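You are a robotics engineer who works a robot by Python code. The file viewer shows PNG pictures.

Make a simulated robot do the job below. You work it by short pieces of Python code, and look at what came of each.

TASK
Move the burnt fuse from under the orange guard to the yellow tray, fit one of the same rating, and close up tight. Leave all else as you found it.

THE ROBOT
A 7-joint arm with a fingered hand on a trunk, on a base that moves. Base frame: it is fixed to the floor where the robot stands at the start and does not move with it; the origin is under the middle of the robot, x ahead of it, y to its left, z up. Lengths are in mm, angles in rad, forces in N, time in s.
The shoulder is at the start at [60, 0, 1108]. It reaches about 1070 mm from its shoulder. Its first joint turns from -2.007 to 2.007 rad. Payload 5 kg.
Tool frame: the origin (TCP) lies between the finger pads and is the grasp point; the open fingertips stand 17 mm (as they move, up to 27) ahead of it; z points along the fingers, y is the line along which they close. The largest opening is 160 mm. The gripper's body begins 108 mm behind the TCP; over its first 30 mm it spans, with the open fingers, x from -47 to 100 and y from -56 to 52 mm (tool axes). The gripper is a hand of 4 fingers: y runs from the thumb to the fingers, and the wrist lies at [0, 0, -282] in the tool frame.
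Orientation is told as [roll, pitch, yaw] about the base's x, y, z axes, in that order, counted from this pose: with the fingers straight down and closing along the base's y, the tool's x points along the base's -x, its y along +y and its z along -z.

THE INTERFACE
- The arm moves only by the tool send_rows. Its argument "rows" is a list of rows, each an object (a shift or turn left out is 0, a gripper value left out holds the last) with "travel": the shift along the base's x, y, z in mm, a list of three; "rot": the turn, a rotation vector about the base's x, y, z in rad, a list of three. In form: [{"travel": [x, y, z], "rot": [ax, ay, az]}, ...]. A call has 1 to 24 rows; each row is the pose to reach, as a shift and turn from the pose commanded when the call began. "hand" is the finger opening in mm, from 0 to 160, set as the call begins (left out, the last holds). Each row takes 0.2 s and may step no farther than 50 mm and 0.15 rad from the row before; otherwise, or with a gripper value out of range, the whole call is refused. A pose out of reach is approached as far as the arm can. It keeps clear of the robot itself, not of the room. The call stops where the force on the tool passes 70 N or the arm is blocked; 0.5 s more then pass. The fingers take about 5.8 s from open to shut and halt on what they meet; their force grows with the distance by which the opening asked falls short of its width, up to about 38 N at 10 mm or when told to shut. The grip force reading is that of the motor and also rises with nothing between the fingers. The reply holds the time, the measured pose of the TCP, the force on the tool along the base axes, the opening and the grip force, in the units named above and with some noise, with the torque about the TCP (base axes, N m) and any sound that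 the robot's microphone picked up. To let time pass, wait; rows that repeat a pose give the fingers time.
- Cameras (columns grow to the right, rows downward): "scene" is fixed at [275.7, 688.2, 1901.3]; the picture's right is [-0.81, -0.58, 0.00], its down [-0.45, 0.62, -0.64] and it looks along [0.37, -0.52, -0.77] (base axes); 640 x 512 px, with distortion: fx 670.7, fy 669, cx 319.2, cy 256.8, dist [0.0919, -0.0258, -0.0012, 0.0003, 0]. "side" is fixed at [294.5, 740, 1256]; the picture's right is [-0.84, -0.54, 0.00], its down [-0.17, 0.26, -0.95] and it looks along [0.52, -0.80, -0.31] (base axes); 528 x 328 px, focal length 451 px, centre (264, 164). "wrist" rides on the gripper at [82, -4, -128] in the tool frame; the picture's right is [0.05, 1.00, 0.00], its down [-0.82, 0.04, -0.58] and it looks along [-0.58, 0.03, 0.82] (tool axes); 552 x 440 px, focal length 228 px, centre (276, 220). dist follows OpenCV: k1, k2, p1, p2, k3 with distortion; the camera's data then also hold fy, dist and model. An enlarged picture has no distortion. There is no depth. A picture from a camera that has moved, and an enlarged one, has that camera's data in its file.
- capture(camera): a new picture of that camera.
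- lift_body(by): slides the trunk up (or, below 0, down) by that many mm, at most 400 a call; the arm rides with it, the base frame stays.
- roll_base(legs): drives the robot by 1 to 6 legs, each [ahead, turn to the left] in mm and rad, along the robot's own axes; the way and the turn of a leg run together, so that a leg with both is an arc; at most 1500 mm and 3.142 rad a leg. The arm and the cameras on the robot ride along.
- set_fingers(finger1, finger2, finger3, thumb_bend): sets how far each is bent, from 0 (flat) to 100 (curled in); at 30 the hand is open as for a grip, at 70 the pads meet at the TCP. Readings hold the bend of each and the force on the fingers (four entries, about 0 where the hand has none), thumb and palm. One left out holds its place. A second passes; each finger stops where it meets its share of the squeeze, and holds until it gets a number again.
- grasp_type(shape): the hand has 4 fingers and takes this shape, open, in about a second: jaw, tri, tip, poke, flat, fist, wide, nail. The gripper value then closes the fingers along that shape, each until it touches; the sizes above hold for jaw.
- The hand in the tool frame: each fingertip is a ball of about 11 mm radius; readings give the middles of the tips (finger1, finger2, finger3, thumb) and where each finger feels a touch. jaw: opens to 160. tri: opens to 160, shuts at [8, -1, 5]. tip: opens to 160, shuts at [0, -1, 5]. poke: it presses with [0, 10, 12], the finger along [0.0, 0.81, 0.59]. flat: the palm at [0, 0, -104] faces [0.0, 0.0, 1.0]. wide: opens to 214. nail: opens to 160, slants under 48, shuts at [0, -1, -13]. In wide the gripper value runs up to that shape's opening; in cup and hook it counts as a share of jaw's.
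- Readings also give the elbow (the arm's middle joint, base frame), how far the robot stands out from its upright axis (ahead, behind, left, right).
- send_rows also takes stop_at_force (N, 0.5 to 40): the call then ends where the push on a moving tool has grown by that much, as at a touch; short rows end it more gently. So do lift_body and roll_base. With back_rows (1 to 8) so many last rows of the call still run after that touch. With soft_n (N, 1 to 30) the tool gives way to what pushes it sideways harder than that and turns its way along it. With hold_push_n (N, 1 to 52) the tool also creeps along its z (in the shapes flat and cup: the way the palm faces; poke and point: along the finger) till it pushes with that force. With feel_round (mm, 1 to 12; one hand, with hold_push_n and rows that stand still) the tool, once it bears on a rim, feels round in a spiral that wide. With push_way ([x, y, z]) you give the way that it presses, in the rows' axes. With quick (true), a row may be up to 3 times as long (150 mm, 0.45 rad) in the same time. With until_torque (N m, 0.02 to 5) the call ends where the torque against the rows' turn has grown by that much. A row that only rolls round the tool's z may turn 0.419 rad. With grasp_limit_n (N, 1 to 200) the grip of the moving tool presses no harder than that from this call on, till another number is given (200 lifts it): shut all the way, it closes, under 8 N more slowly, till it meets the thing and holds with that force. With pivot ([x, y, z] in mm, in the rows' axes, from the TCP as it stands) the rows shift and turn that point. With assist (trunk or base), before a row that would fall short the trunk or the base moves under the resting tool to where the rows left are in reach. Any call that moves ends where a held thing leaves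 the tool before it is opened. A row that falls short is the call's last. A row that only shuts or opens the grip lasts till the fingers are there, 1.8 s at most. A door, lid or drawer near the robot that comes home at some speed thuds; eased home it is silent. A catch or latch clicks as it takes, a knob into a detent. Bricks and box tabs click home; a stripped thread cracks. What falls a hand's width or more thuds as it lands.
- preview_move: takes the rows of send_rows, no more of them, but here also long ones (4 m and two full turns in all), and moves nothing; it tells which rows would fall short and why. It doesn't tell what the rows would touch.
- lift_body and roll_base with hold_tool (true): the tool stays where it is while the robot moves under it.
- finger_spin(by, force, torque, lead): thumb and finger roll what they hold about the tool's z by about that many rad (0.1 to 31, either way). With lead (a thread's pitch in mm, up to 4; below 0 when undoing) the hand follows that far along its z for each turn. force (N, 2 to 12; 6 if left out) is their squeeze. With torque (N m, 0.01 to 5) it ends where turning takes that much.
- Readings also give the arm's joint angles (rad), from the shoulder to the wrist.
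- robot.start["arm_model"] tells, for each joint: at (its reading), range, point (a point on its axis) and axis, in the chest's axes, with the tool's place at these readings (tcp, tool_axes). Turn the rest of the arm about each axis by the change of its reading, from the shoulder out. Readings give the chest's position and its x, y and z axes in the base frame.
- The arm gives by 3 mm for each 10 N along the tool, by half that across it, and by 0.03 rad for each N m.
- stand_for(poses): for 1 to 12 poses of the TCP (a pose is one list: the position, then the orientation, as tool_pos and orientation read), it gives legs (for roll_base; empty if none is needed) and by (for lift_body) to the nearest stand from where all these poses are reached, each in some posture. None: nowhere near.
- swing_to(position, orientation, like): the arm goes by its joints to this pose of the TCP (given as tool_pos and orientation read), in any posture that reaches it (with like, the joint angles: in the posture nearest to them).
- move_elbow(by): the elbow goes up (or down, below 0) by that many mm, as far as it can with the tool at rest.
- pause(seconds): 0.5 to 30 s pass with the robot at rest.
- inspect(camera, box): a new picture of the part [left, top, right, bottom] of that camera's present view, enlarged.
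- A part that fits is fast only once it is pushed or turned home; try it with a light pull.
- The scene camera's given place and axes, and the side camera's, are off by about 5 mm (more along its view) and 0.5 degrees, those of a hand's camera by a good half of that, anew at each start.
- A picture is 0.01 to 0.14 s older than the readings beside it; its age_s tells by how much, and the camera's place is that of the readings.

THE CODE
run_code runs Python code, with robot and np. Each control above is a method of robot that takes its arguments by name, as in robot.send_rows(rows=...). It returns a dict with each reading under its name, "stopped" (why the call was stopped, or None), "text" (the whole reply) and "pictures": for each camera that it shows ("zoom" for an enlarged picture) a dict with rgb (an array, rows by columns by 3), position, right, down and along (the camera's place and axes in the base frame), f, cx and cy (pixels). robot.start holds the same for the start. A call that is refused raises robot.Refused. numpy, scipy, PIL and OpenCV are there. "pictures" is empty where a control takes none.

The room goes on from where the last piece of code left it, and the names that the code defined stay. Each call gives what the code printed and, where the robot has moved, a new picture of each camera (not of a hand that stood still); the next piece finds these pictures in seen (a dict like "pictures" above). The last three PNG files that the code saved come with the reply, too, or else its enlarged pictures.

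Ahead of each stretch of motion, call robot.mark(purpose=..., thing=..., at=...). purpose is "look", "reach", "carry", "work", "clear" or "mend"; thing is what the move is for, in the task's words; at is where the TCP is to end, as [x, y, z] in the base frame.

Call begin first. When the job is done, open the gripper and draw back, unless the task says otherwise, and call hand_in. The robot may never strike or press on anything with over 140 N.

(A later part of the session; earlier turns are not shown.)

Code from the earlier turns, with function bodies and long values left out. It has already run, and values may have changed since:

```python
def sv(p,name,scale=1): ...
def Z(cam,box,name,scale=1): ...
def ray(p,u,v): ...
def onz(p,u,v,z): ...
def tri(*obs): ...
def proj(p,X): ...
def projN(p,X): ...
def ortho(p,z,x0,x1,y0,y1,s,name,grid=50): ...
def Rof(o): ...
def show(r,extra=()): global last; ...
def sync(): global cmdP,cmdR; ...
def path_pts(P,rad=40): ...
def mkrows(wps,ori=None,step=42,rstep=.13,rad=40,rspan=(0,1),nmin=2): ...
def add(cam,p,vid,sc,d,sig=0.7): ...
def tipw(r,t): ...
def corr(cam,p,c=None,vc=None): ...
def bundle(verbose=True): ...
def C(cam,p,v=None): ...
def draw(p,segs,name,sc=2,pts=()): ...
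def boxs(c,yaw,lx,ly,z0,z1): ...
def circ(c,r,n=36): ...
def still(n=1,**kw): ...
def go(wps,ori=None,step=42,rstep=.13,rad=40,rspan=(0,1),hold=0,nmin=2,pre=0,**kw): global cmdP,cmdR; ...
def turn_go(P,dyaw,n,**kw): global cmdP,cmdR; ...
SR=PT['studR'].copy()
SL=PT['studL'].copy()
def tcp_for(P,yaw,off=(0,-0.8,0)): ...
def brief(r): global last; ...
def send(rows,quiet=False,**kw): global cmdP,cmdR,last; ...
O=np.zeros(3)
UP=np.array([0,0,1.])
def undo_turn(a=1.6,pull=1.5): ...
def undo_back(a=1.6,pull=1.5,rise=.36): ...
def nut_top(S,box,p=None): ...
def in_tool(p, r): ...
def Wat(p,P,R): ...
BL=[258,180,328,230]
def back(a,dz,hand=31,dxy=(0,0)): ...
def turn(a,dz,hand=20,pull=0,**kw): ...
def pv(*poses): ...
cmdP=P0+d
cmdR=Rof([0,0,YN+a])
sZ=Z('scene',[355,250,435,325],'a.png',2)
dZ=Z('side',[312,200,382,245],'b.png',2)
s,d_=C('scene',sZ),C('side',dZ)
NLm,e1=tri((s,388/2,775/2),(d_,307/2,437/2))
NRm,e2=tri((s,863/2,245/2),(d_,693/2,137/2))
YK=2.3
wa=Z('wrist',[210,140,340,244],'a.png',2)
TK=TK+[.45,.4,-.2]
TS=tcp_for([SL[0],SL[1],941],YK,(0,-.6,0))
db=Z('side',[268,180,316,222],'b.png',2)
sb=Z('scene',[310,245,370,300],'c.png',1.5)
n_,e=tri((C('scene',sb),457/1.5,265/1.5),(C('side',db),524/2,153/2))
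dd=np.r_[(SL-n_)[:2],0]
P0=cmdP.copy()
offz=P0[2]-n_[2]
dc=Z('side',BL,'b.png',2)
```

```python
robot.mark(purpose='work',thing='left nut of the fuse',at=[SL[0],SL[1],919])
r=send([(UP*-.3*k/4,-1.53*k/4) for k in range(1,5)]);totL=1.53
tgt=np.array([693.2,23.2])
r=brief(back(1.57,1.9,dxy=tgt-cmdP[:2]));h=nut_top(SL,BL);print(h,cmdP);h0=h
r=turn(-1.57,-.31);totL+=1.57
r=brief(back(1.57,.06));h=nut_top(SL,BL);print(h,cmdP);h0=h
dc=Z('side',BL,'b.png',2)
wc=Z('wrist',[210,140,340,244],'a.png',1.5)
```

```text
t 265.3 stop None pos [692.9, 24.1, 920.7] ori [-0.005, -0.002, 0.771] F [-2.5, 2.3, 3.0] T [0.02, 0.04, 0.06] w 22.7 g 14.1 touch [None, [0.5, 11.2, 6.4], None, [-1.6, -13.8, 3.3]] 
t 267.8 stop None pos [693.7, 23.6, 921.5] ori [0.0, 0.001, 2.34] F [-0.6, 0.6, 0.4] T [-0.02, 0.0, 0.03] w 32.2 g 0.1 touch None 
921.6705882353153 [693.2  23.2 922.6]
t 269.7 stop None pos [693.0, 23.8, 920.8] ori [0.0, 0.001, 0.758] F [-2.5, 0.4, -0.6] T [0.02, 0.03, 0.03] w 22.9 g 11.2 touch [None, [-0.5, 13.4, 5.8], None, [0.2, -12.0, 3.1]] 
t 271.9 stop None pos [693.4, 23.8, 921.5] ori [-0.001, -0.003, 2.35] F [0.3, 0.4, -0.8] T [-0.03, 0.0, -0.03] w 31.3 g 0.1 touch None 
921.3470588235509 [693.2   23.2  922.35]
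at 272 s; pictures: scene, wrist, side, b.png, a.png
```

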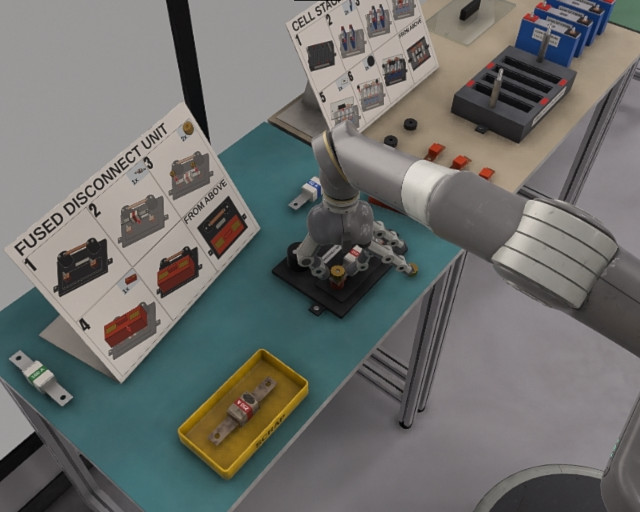

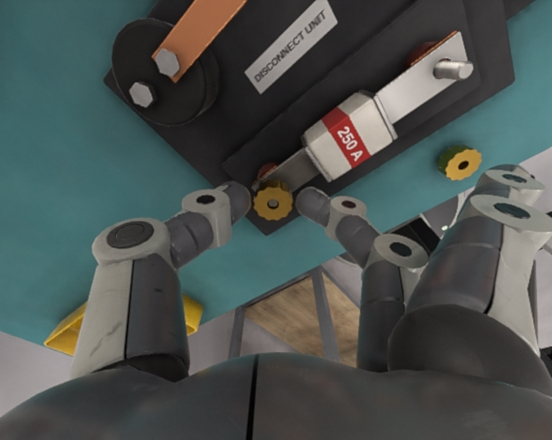

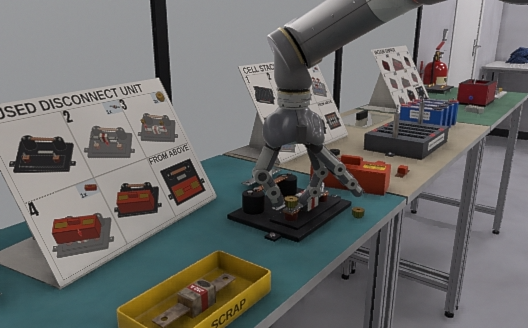

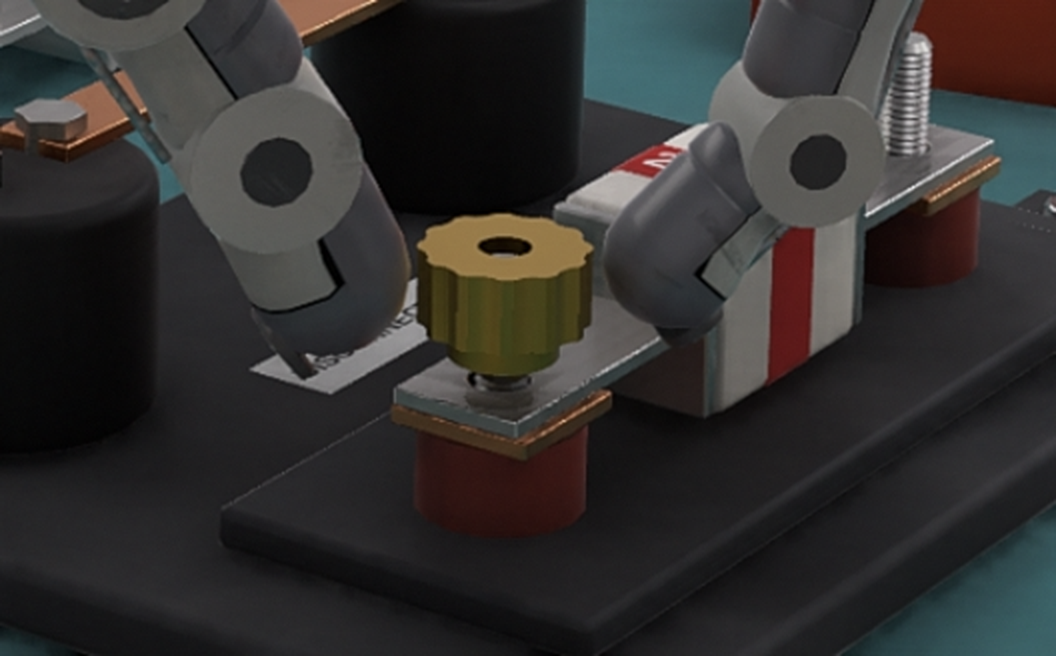

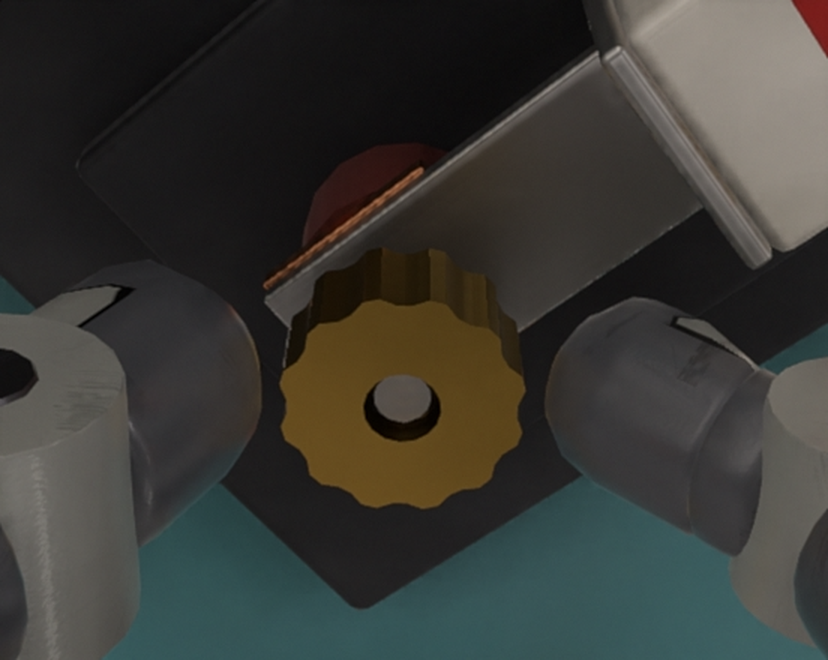

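```python
for i in range(14):
    r=turn(-1.57,-.31);totL+=1.57
    if r['stopped'] or r.get('heard') or abs(r['ft_torque'][2])>.12: break
    back(1.57,.06,dxy=(-.4,0) if i==0 else (0,0));h=nut_top(SL,BL);dh=h-h0;h0=h;print('   ',round(totL,1),round(h,2),round(dh,2))
    if h<917.4 or not -.45<dh<-.2: break
dc=Z('side',BL,'b.png',2)
wc=Z('wrist',[210,140,340,244],'a.png',1.5);print(cmdP)
```

```text
t 273.8 stop None pos [693.0, 23.5, 920.9] ori [0.004, -0.003, 0.759] F [-2.2, 2.3, 0.8] T [0.06, 0.04, 0.03] w 22.5 g 12.1 touch [None, [0.6, 13.4, 6.0], None, [-0.9, -12.2, 2.8]] 
    4.7 921.04 -0.31
t 277.9 stop None pos [692.7, 22.9, 921.0] ori [0.002, -0.005, 0.764] F [-3.1, 0.3, 0.4] T [0.02, 0.06, 0.03] w 22.7 g 10.6 touch [None, [-0.3, 13.3, 6.2], None, [0.2, -11.7, 2.5]] 
    6.2 920.73 -0.31
t 282.0 stop None pos [692.5, 23.6, 921.5] ori [0.0, -0.005, 0.763] F [-0.4, 2.5, 0.5] T [0.03, 0.05, 0.03] w 22.2 g 9.7 touch [None, [0.1, 12.4, 5.5], None, [0.5, -12.8, 3.0]] 
    7.8 920.41 -0.32
t 285.8 stop None pos [692.3, 21.7, 920.4] ori [-0.002, 0.0, 0.765] F [-3.3, 2.0, 0.3] T [0.02, 0.02, 0.06] w 21.0 g 4.0 touch [None, [-0.7, 13.2, 5.2], None, [0.5, -12.6, 3.3]] 
    9.4 920.1 -0.31
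t 290.0 stop None pos [692.3, 22.6, 921.6] ori [0.0, -0.003, 0.766] F [-3.8, 0.9, -0.9] T [0.02, 0.04, 0.0] w 23.4 g 14.4 touch [None, [0.1, 12.3, 4.7], None, [1.3, -12.7, 2.7]] 
    11.0 919.78 -0.32
t 294.0 stop None pos [692.3, 23.7, 921.7] ori [-0.001, -0.002, 0.761] F [-2.2, 0.8, 0.3] T [0.03, 0.05, 0.03] w 21.7 g 8.9 touch [None, [-0.3, 12.0, 5.6], None, [0.8, -12.4, 4.1]] 
    12.5 919.46 -0.32
t 297.8 stop None pos [691.3, 22.8, 920.4] ori [0.0, -0.002, 0.764] F [-0.2, 0.7, -0.8] T [0.07, 0.0, 0.02] w 21.9 g 7.9 touch [None, [-1.0, 12.3, 6.0], None, [0.4, -13.4, 3.9]] 
    14.1 919.14 -0.32
t 301.7 stop None pos [690.9, 23.6, 921.2] ori [-0.004, -0.002, 0.768] F [-2.2, -0.3, 0.2] T [0.03, 0.06, 0.06] w 22.0 g 8.3 touch [None, [-1.3, 12.5, 6.0], None, [1.1, -12.9, 4.6]] 
    15.7 918.84 -0.31
t 305.8 stop None pos [692.2, 23.6, 920.3] ori [0.001, 0.001, 0.763] F [-3.2, 0.1, -0.3] T [0.0, 0.01, 0.04] w 21.9 g 9.1 touch [None, [-0.3, 12.4, 6.1], None, [1.3, -12.6, 3.8]] 
    17.2 918.52 -0.32
t 309.8 stop None pos [691.1, 22.7, 920.6] ori [0.003, -0.005, 0.765] F [-2.0, 0.2, -0.1] T [0.04, 0.03, 0.01] w 22.3 g 9.2 touch [None, [-1.3, 13.0, 6.7], None, [-0.2, -13.3, 3.5]] 
    18.8 918.18 -0.34
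t 313.7 stop None pos [691.1, 22.7, 920.2] ori [-0.002, -0.003, 0.77] F [-1.2, 1.5, 0.2] T [-0.01, 0.02, 0.03] w 21.3 g 5.4 touch [None, [-1.5, 12.2, 6.3], None, [1.6, -13.4, 3.9]] 
    20.4 917.86 -0.31
t 317.5 stop None pos [692.2, 23.4, 918.8] ori [-0.006, -0.001, 0.766] F [-1.8, -0.6, -0.7] T [0.05, 0.05, 0.01] w 22.1 g 8.4 touch [None, [-1.6, 13.0, 5.5], None, [0.1, -12.5, 3.7]] 
    21.9 917.53 -0.34
t 321.3 stop None pos [694.2, 23.5, 918.6] ori [-0.001, -0.001, 0.762] F [-2.6, 1.2, 0.0] T [0.1, 0.04, 0.03] w 21.6 g 8.3 touch [None, [-0.9, 11.9, 5.3], None, [1.3, -11.8, 4.5]] 
    23.5 917.21 -0.31
[692.8  23.2 919.1]
at 323 s; pictures: scene, wrist, side, b.png, a.png
```

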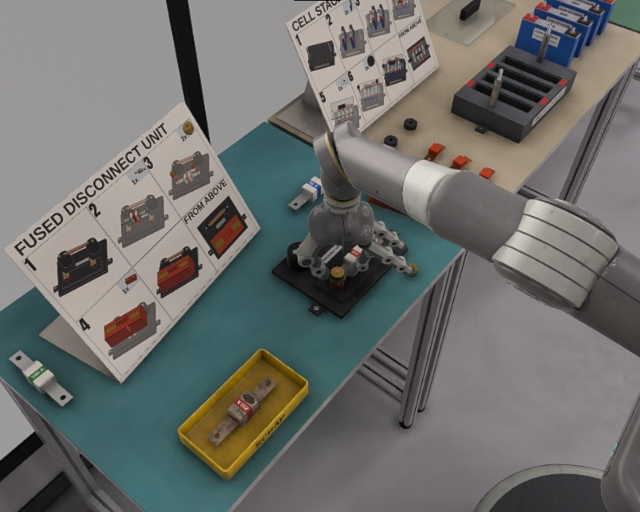

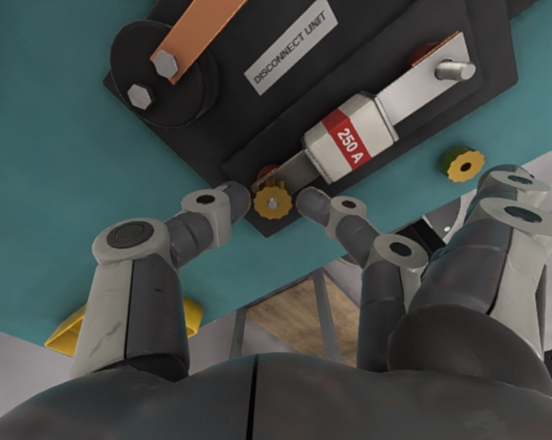

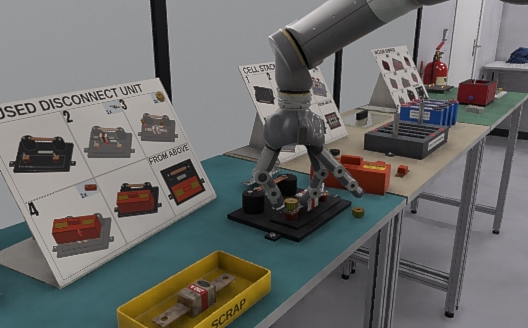

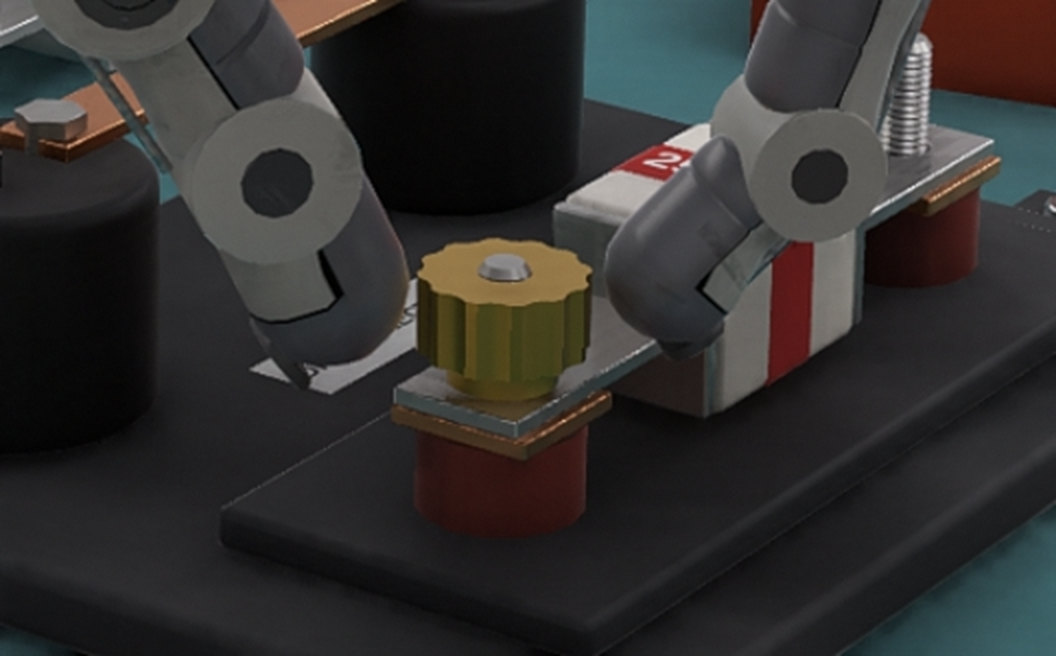

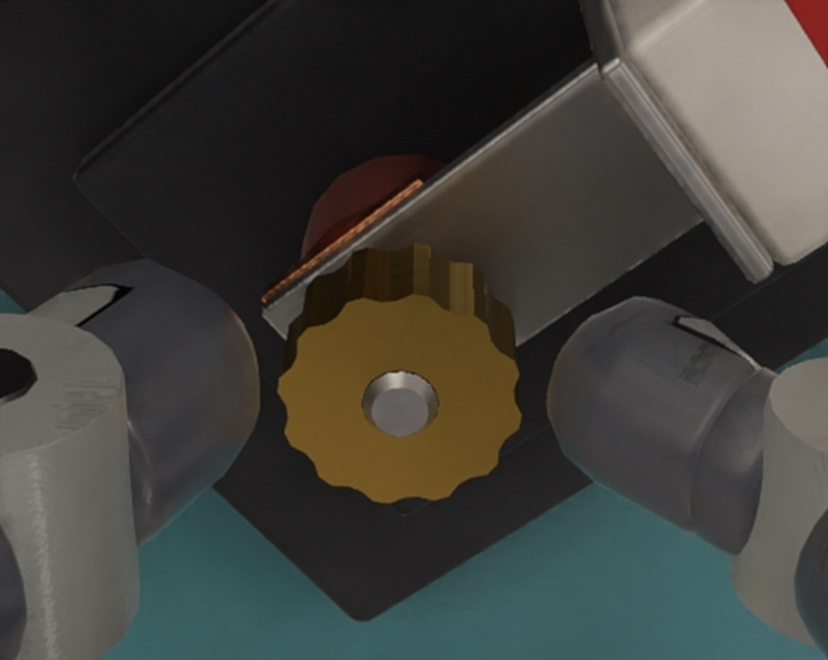

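```python
Y0=cmdR.as_euler('xyz')[2];P0=cmdP.copy()
angs=[.35,.7,1.0,1.15,1.27,1.37,1.46,1.54,1.62]
r=send([(O,0)]+[(UP*-.2*a,-a) for a in angs],hand=15,until_torque=.25)
print(Y0-r['orientation'][2],r['finger forces'])
wc=Z('wrist',[210,140,340,244],'a.png',1.5)
```

```text
t 326.2 stop None pos [692.6, 22.2, 918.5] ori [0.002, -0.001, 0.713] F [-2.4, 0.6, -0.5] T [0.06, 0.06, 0.05] w 22.7 g 28.6 touch [None, [-0.3, 13.6, 5.3], None, [0.7, -13.5, 3.1]] 
1.6269999999999984 [0.0, 27.6, 0.0, 0.0, 24.7, 0.0]
at 326 s; pictures: scene, wrist, side, a.png
```

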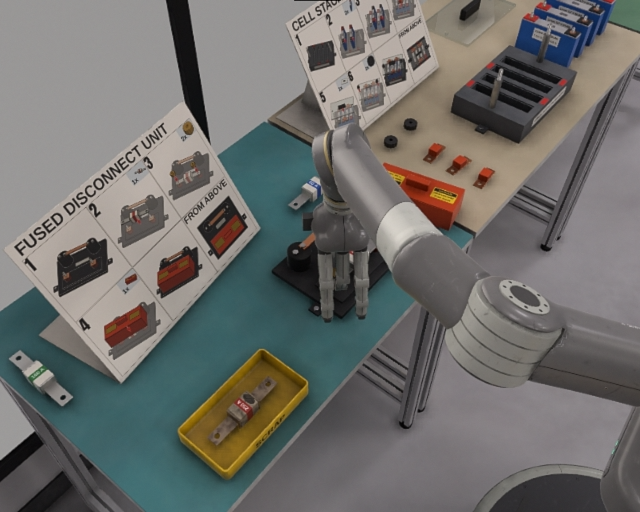

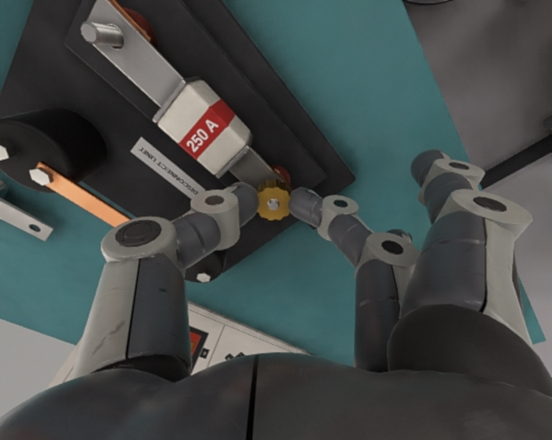

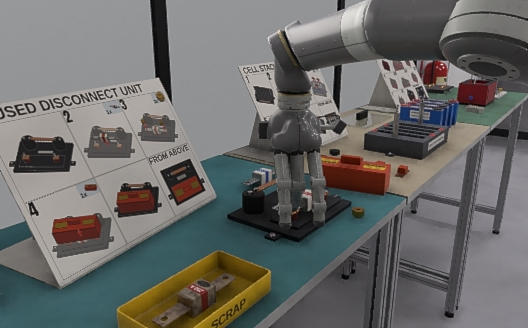

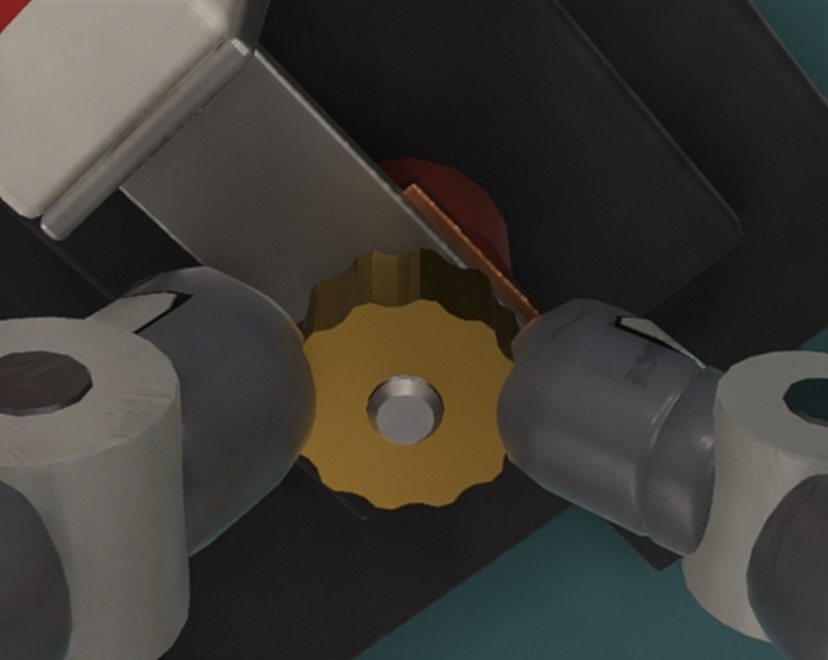

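```python
r=send([(O,0)]+[(UP*-.6*k/3,1.1*k/3) for k in range(1,4)],hand=31)
print(nut_top(SL,BL));w0=Z('wrist',[210,140,340,244],'b.png',1.5)
Y0=cmdR.as_euler('xyz')[2];P0=cmdP.copy()
angs=[.05,.1,.16,.22,.3,.38,.46,.54,.62,.7,.78,.86]
r=send([(O,0)]+[(O,-a) for a in angs],hand=15,until_torque=.25)
print(Y0-r['orientation'][2],r['finger forces'])
wc=Z('wrist',[210,140,340,244],'a.png',1.5)
```

```text
t 328.1 stop None pos [692.5, 21.7, 918.8] ori [-0.002, -0.006, 1.824] F [-0.2, -0.7, 0.6] T [0.02, -0.03, 0.03] w 31.1 g 0.0 touch None 
916.8911764706139
t 331.4 stop None pos [691.9, 23.2, 916.6] ori [-0.003, 0.001, 0.962] F [-1.2, -1.8, -0.3] T [0.01, 0.05, 0.13] w 21.7 g 25.6 touch [None, [0.6, 12.3, 6.7], None, [-0.1, -13.8, 2.9]] 
0.8579999999999985 [0.1, 23.6, 0.0, 0.0, 23.2, 0.0]
at 331 s; pictures: scene, wrist, side, b.png, a.png
```

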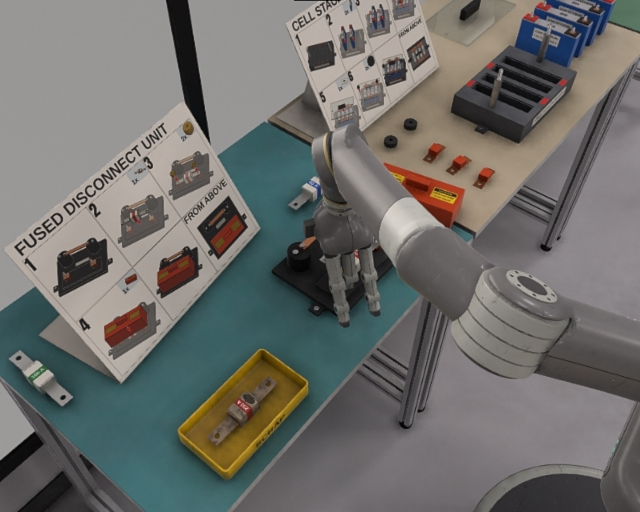

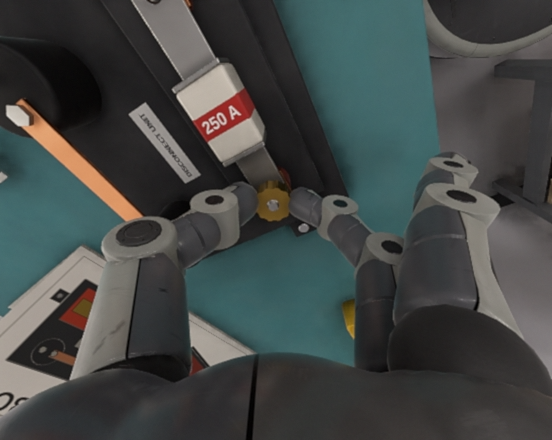

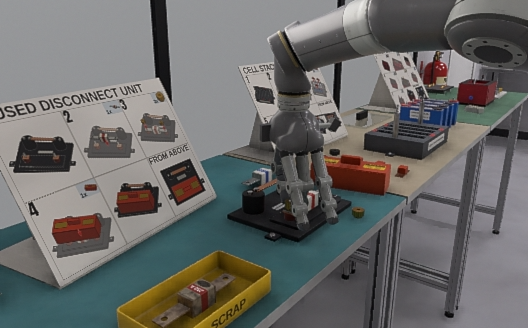

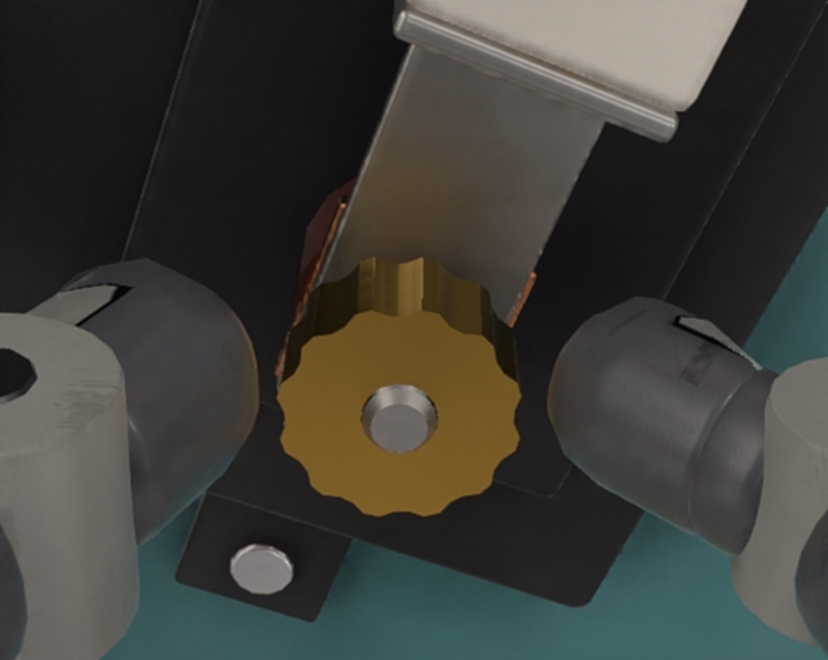

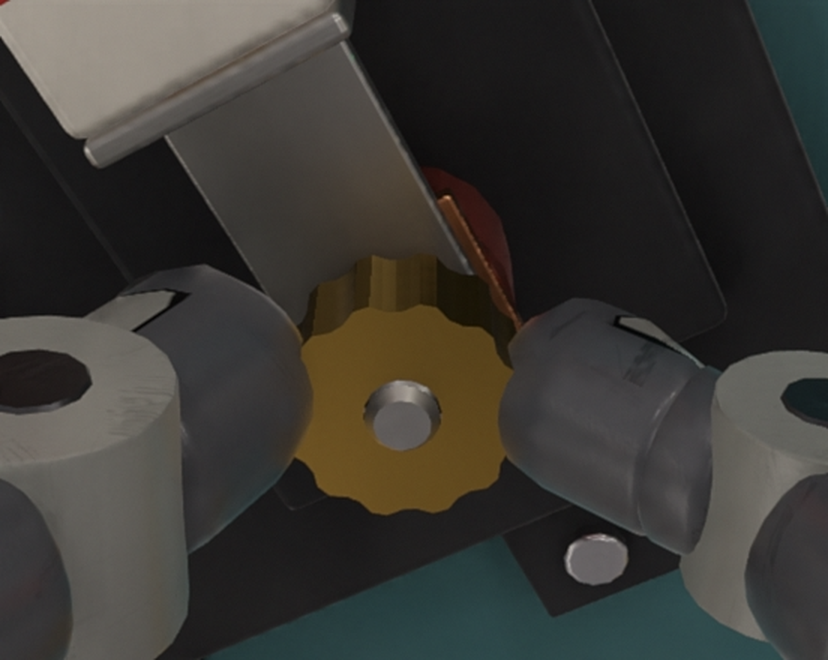

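```python
Y0=cmdR.as_euler('xyz')[2];P0=cmdP.copy()
r=send([(O,-a) for a in (.04,.08,.12,.16,.2)],until_torque=.17)
print(Y0-r['orientation'][2],r['finger forces'])
wc=Z('wrist',[210,140,340,244],'a.png',1.5)
```

```text
t 332.8 stop None pos [691.9, 23.2, 916.6] ori [0.002, 0.0, 0.766] F [-1.4, -0.9, 0.7] T [0.01, 0.1, 0.21] w 21.8 g 26.3 touch [None, [-0.8, 13.0, 6.3], None, [1.2, -12.0, 2.9]] 
0.1939999999999984 [0.0, 24.6, 0.1, 0.0, 23.8, 0.1]
at 333 s; pictures: scene, wrist, side, a.png
```

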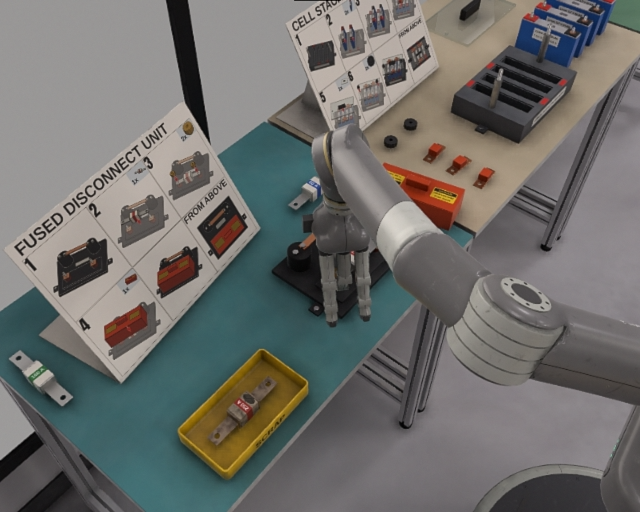

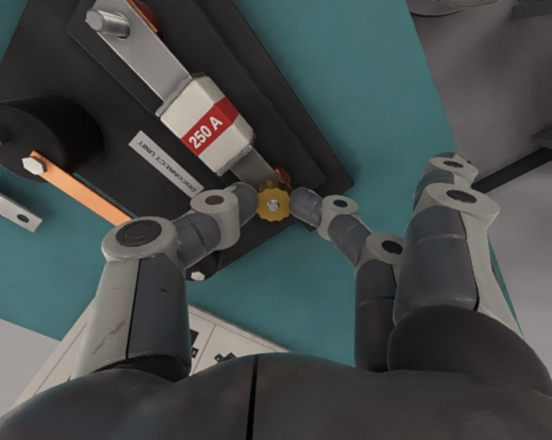

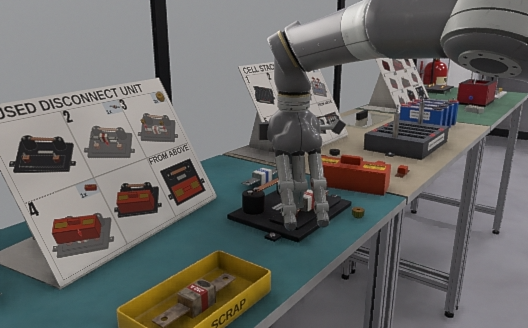

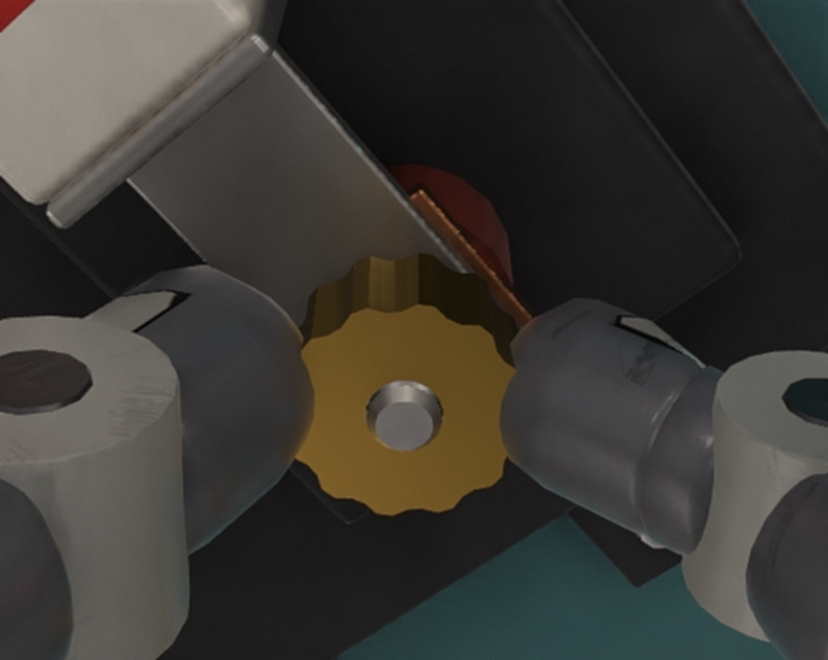

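```python
r=send([(O,0)]+[(O,1.0*k/3) for k in range(1,4)],hand=31)
print(nut_top(SL,BL));w0=Z('wrist',[210,140,340,244],'b.png',1.5)
Y0=cmdR.as_euler('xyz')[2];P0=cmdP.copy()
angs=np.arange(1,9)*.06
r=send([(O,0)]+[(O,-a) for a in angs],hand=14,until_torque=.36)
print(Y0-r['orientation'][2],r['finger forces'])
wc=Z('wrist',[210,140,340,244],'a.png',1.5)
```

```text
t 334.7 stop None pos [693.5, 21.5, 919.0] ori [-0.003, -0.003, 1.764] F [1.1, 0.0, -0.2] T [0.03, -0.01, 0.03] w 30.2 g 0.1 touch None 
916.791176470614
t 338.3 stop None pos [691.8, 17.2, 918.1] ori [0.0, 0.006, 1.287] F [-1.0, -8.6, 0.3] T [-0.02, 0.04, 0.23] w 20.8 g 26.4 touch [None, [-3.0, 12.6, 6.1], None, [-2.2, -12.0, 3.8]] 
0.4729999999999983 [0.1, 25.9, 0.0, 0.0, 23.8, 0.0]
at 338 s; pictures: scene, wrist, side, b.png, a.png
```

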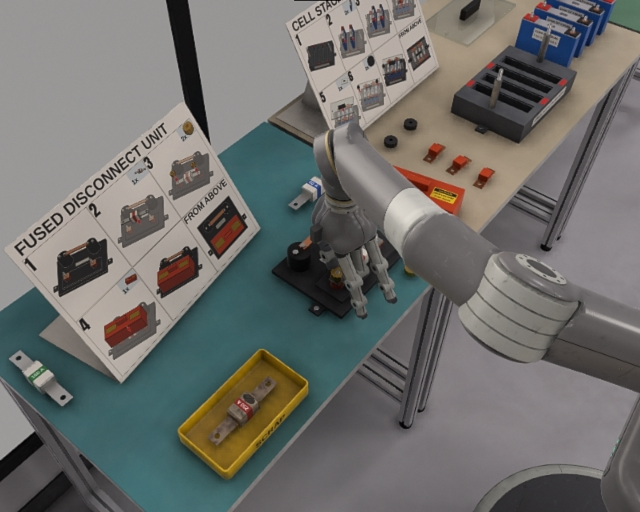

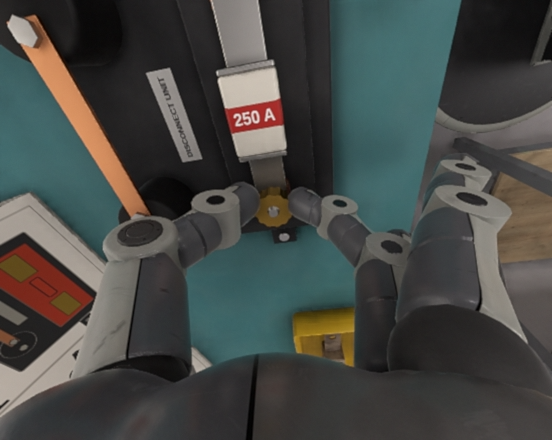

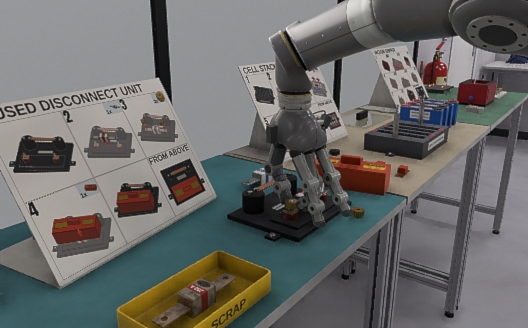

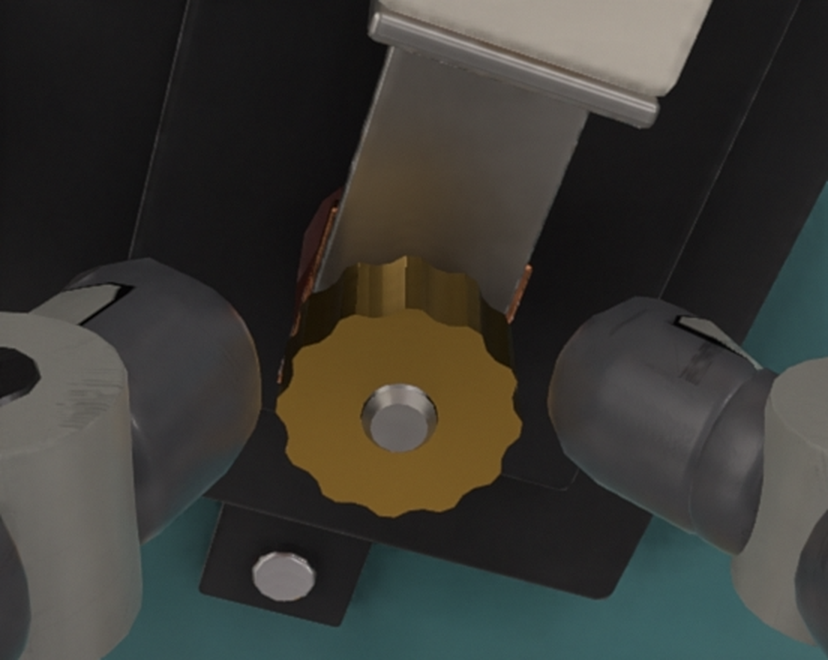

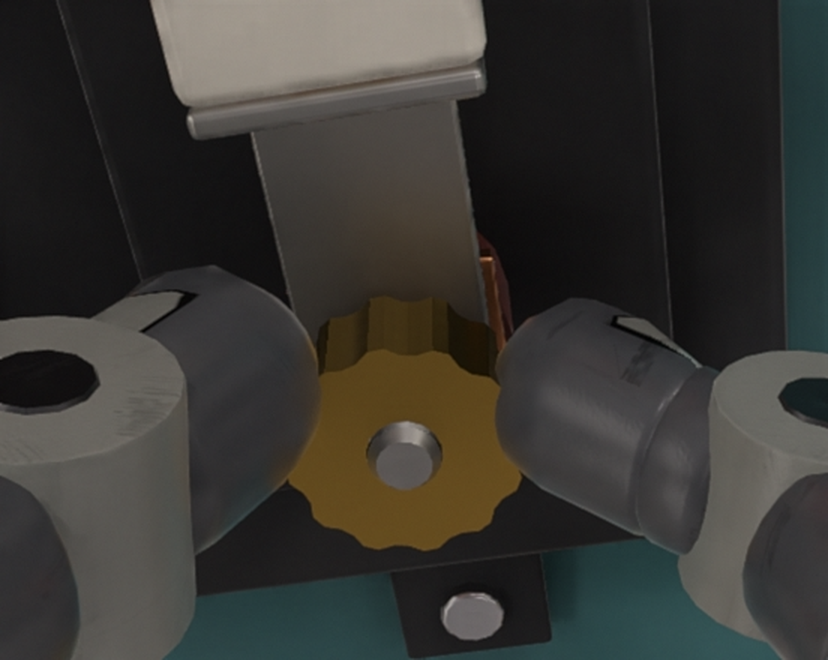

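```python
TK=tcp_for([NRm[0],NRm[1],879.3],YK,(0,-.6,0))+[.3,.3,0];print(TK,cmdP)
robot.mark(purpose='reach',thing='right nut of the fuse',at=TK.tolist())
r=go([[cmdP[0],cmdP[1],960],[TK[0],TK[1],960],[TK[0],TK[1],903]],[0,0,YK],pre=1,hand=36,step=24,rstep=.148,rad=30,rspan=(.14,.8))
wa=Z('wrist',[210,140,340,244],'a.png',2)
print(proj(Wat(wa,cmdP,cmdR),NRm)*2)
dc=Z('side',BL,'b.png',2);print(nut_top(SL,BL,dc))
```

```text
[598.553 -95.7   879.3  ] [692.8    23.2   918.176]
t 342.8 stop None pos [598.9, -97.8, 902.8] ori [-0.006, -0.003, 2.302] F [0.4, -0.1, 0.5] T [-0.08, -0.01, 0.0] w 35.9 g 0.1
  tips [[29.7, 123.5, -14.8], [0.2, 29.0, 5.0], [-29.6, 123.9, -14.6], [-0.3, -31.2, 3.9]] ff [0.0, 0.0, 0.0, 0.0, 0.1, 0.0] q [-0.52, 0.761, -0.955, 1.78, 0.415, 1.176, 1.356]
   joints allow a turn about the tool's z of [2.793, -5.411]
[540.442 407.745]
916.8029411764963
at 343 s; pictures: scene, wrist, side, a.png, b.png
```

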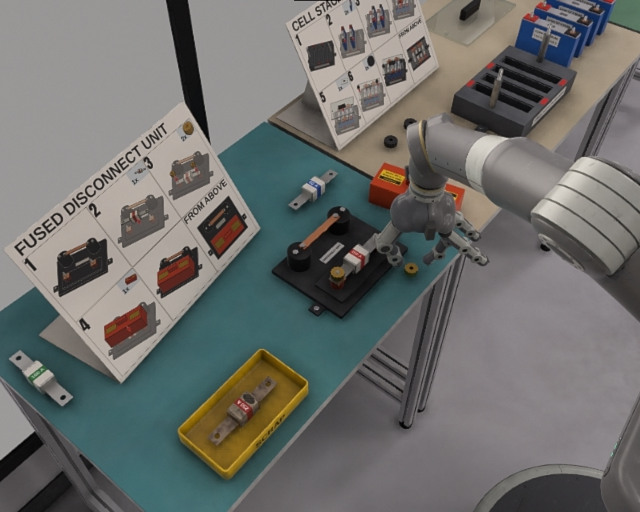

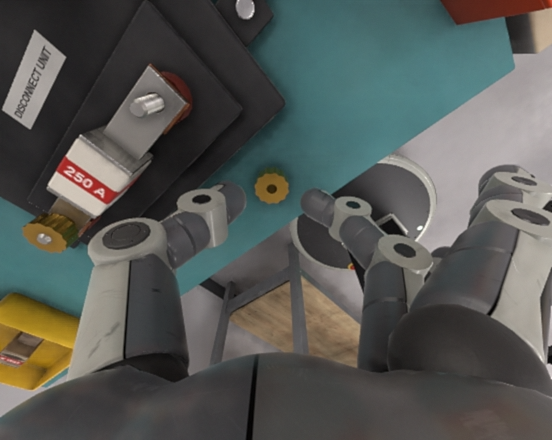

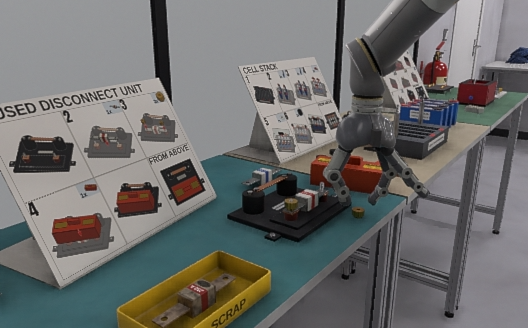

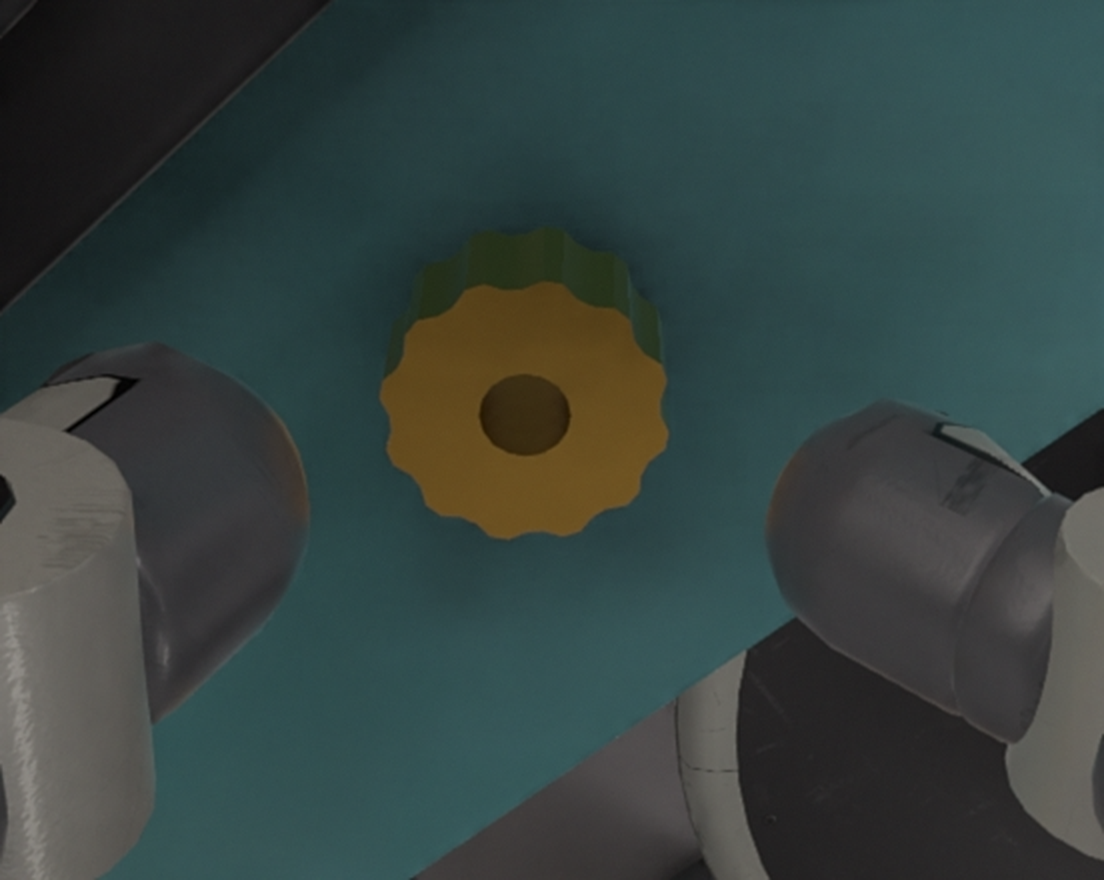

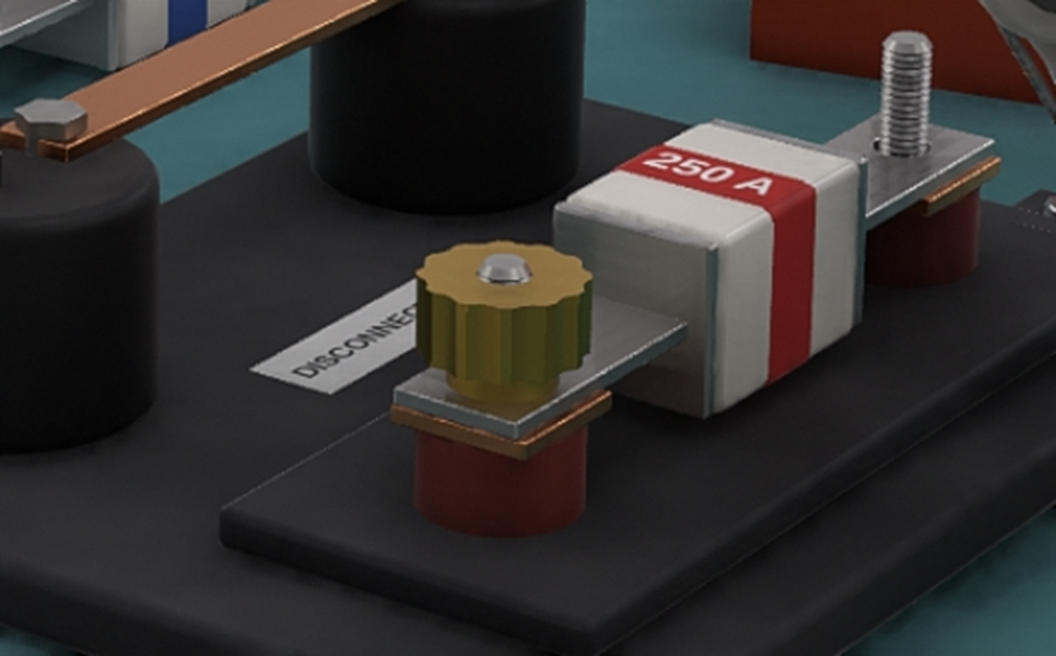

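```python
TK=TK+[.3,.65,0]
r=go([TK],step=11,hand=32)
r=send([(O,0)],hand=19)
robot.mark(purpose='carry',thing='right nut of the fuse',at=[SR[0],SR[1],923])
TS=tcp_for([SR[0],SR[1]+.5,941],YK,(0,-.6,0))
r=go([[TK[0],TK[1],955],[TS[0],TS[1],955],TS],step=24,rad=25)
wb=Z('wrist',[210,140,340,244],'a.png',1.5)
db=Z('side',[298,163,346,205],'b.png',2)
sb=Z('scene',[347,205,407,260],'c.png',1.5)
```

```text
t 344.1 stop None pos [598.8, -96.0, 880.0] ori [-0.006, -0.001, 2.302] F [-0.2, 0.0, 0.5] T [-0.01, -0.03, 0.01] w 31.7 g 0.0
  tips [[30.5, 122.1, -12.1], [0.0, 26.4, 6.1], [-30.1, 121.6, -12.5], [0.4, -28.9, 5.1]] ff [0.0, 0.0, 0.1, 0.0, 0.1, 0.1] q [-0.504, 0.794, -0.927, 1.791, 0.464, 1.131, 1.351]
   joints allow a turn about the tool's z of [2.793, -5.411]
t 345.2 stop None pos [598.8, -95.9, 879.9] ori [-0.006, -0.001, 2.302] F [0.13, -0.07, -0.19] T [-0.05, -0.01, 0.0] w 22.8 g 17.6 touch [None, [0.8, 10.9, 4.6], None, [-0.2, -12.7, 3.1]] 
t 347.5 stop None pos [685.4, -98.2, 940.3] ori [-0.004, -0.003, 2.302] F [1.1, 0.2, -1.1] T [0.02, 0.01, -0.01] w 22.8 g 13.1
  tips [[29.5, 108.2, -2.3], [-0.1, 19.4, 5.2], [-30.4, 107.9, -1.9], [-0.3, -23.2, 3.4]] ff [0.0, 11.9, 0.1, 0.0, 11.9, 0.0] q [-0.401, 0.871, -0.916, 1.422, 0.309, 1.419, 1.401]
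   touch [None, [-0.2, 11.7, 6.3], None, [0.2, -13.1, 2.9]]
   joints allow a turn about the tool's z of [2.618, -5.061]
at 347 s; pictures: scene, wrist, side, a.png, b.png, c.png
```

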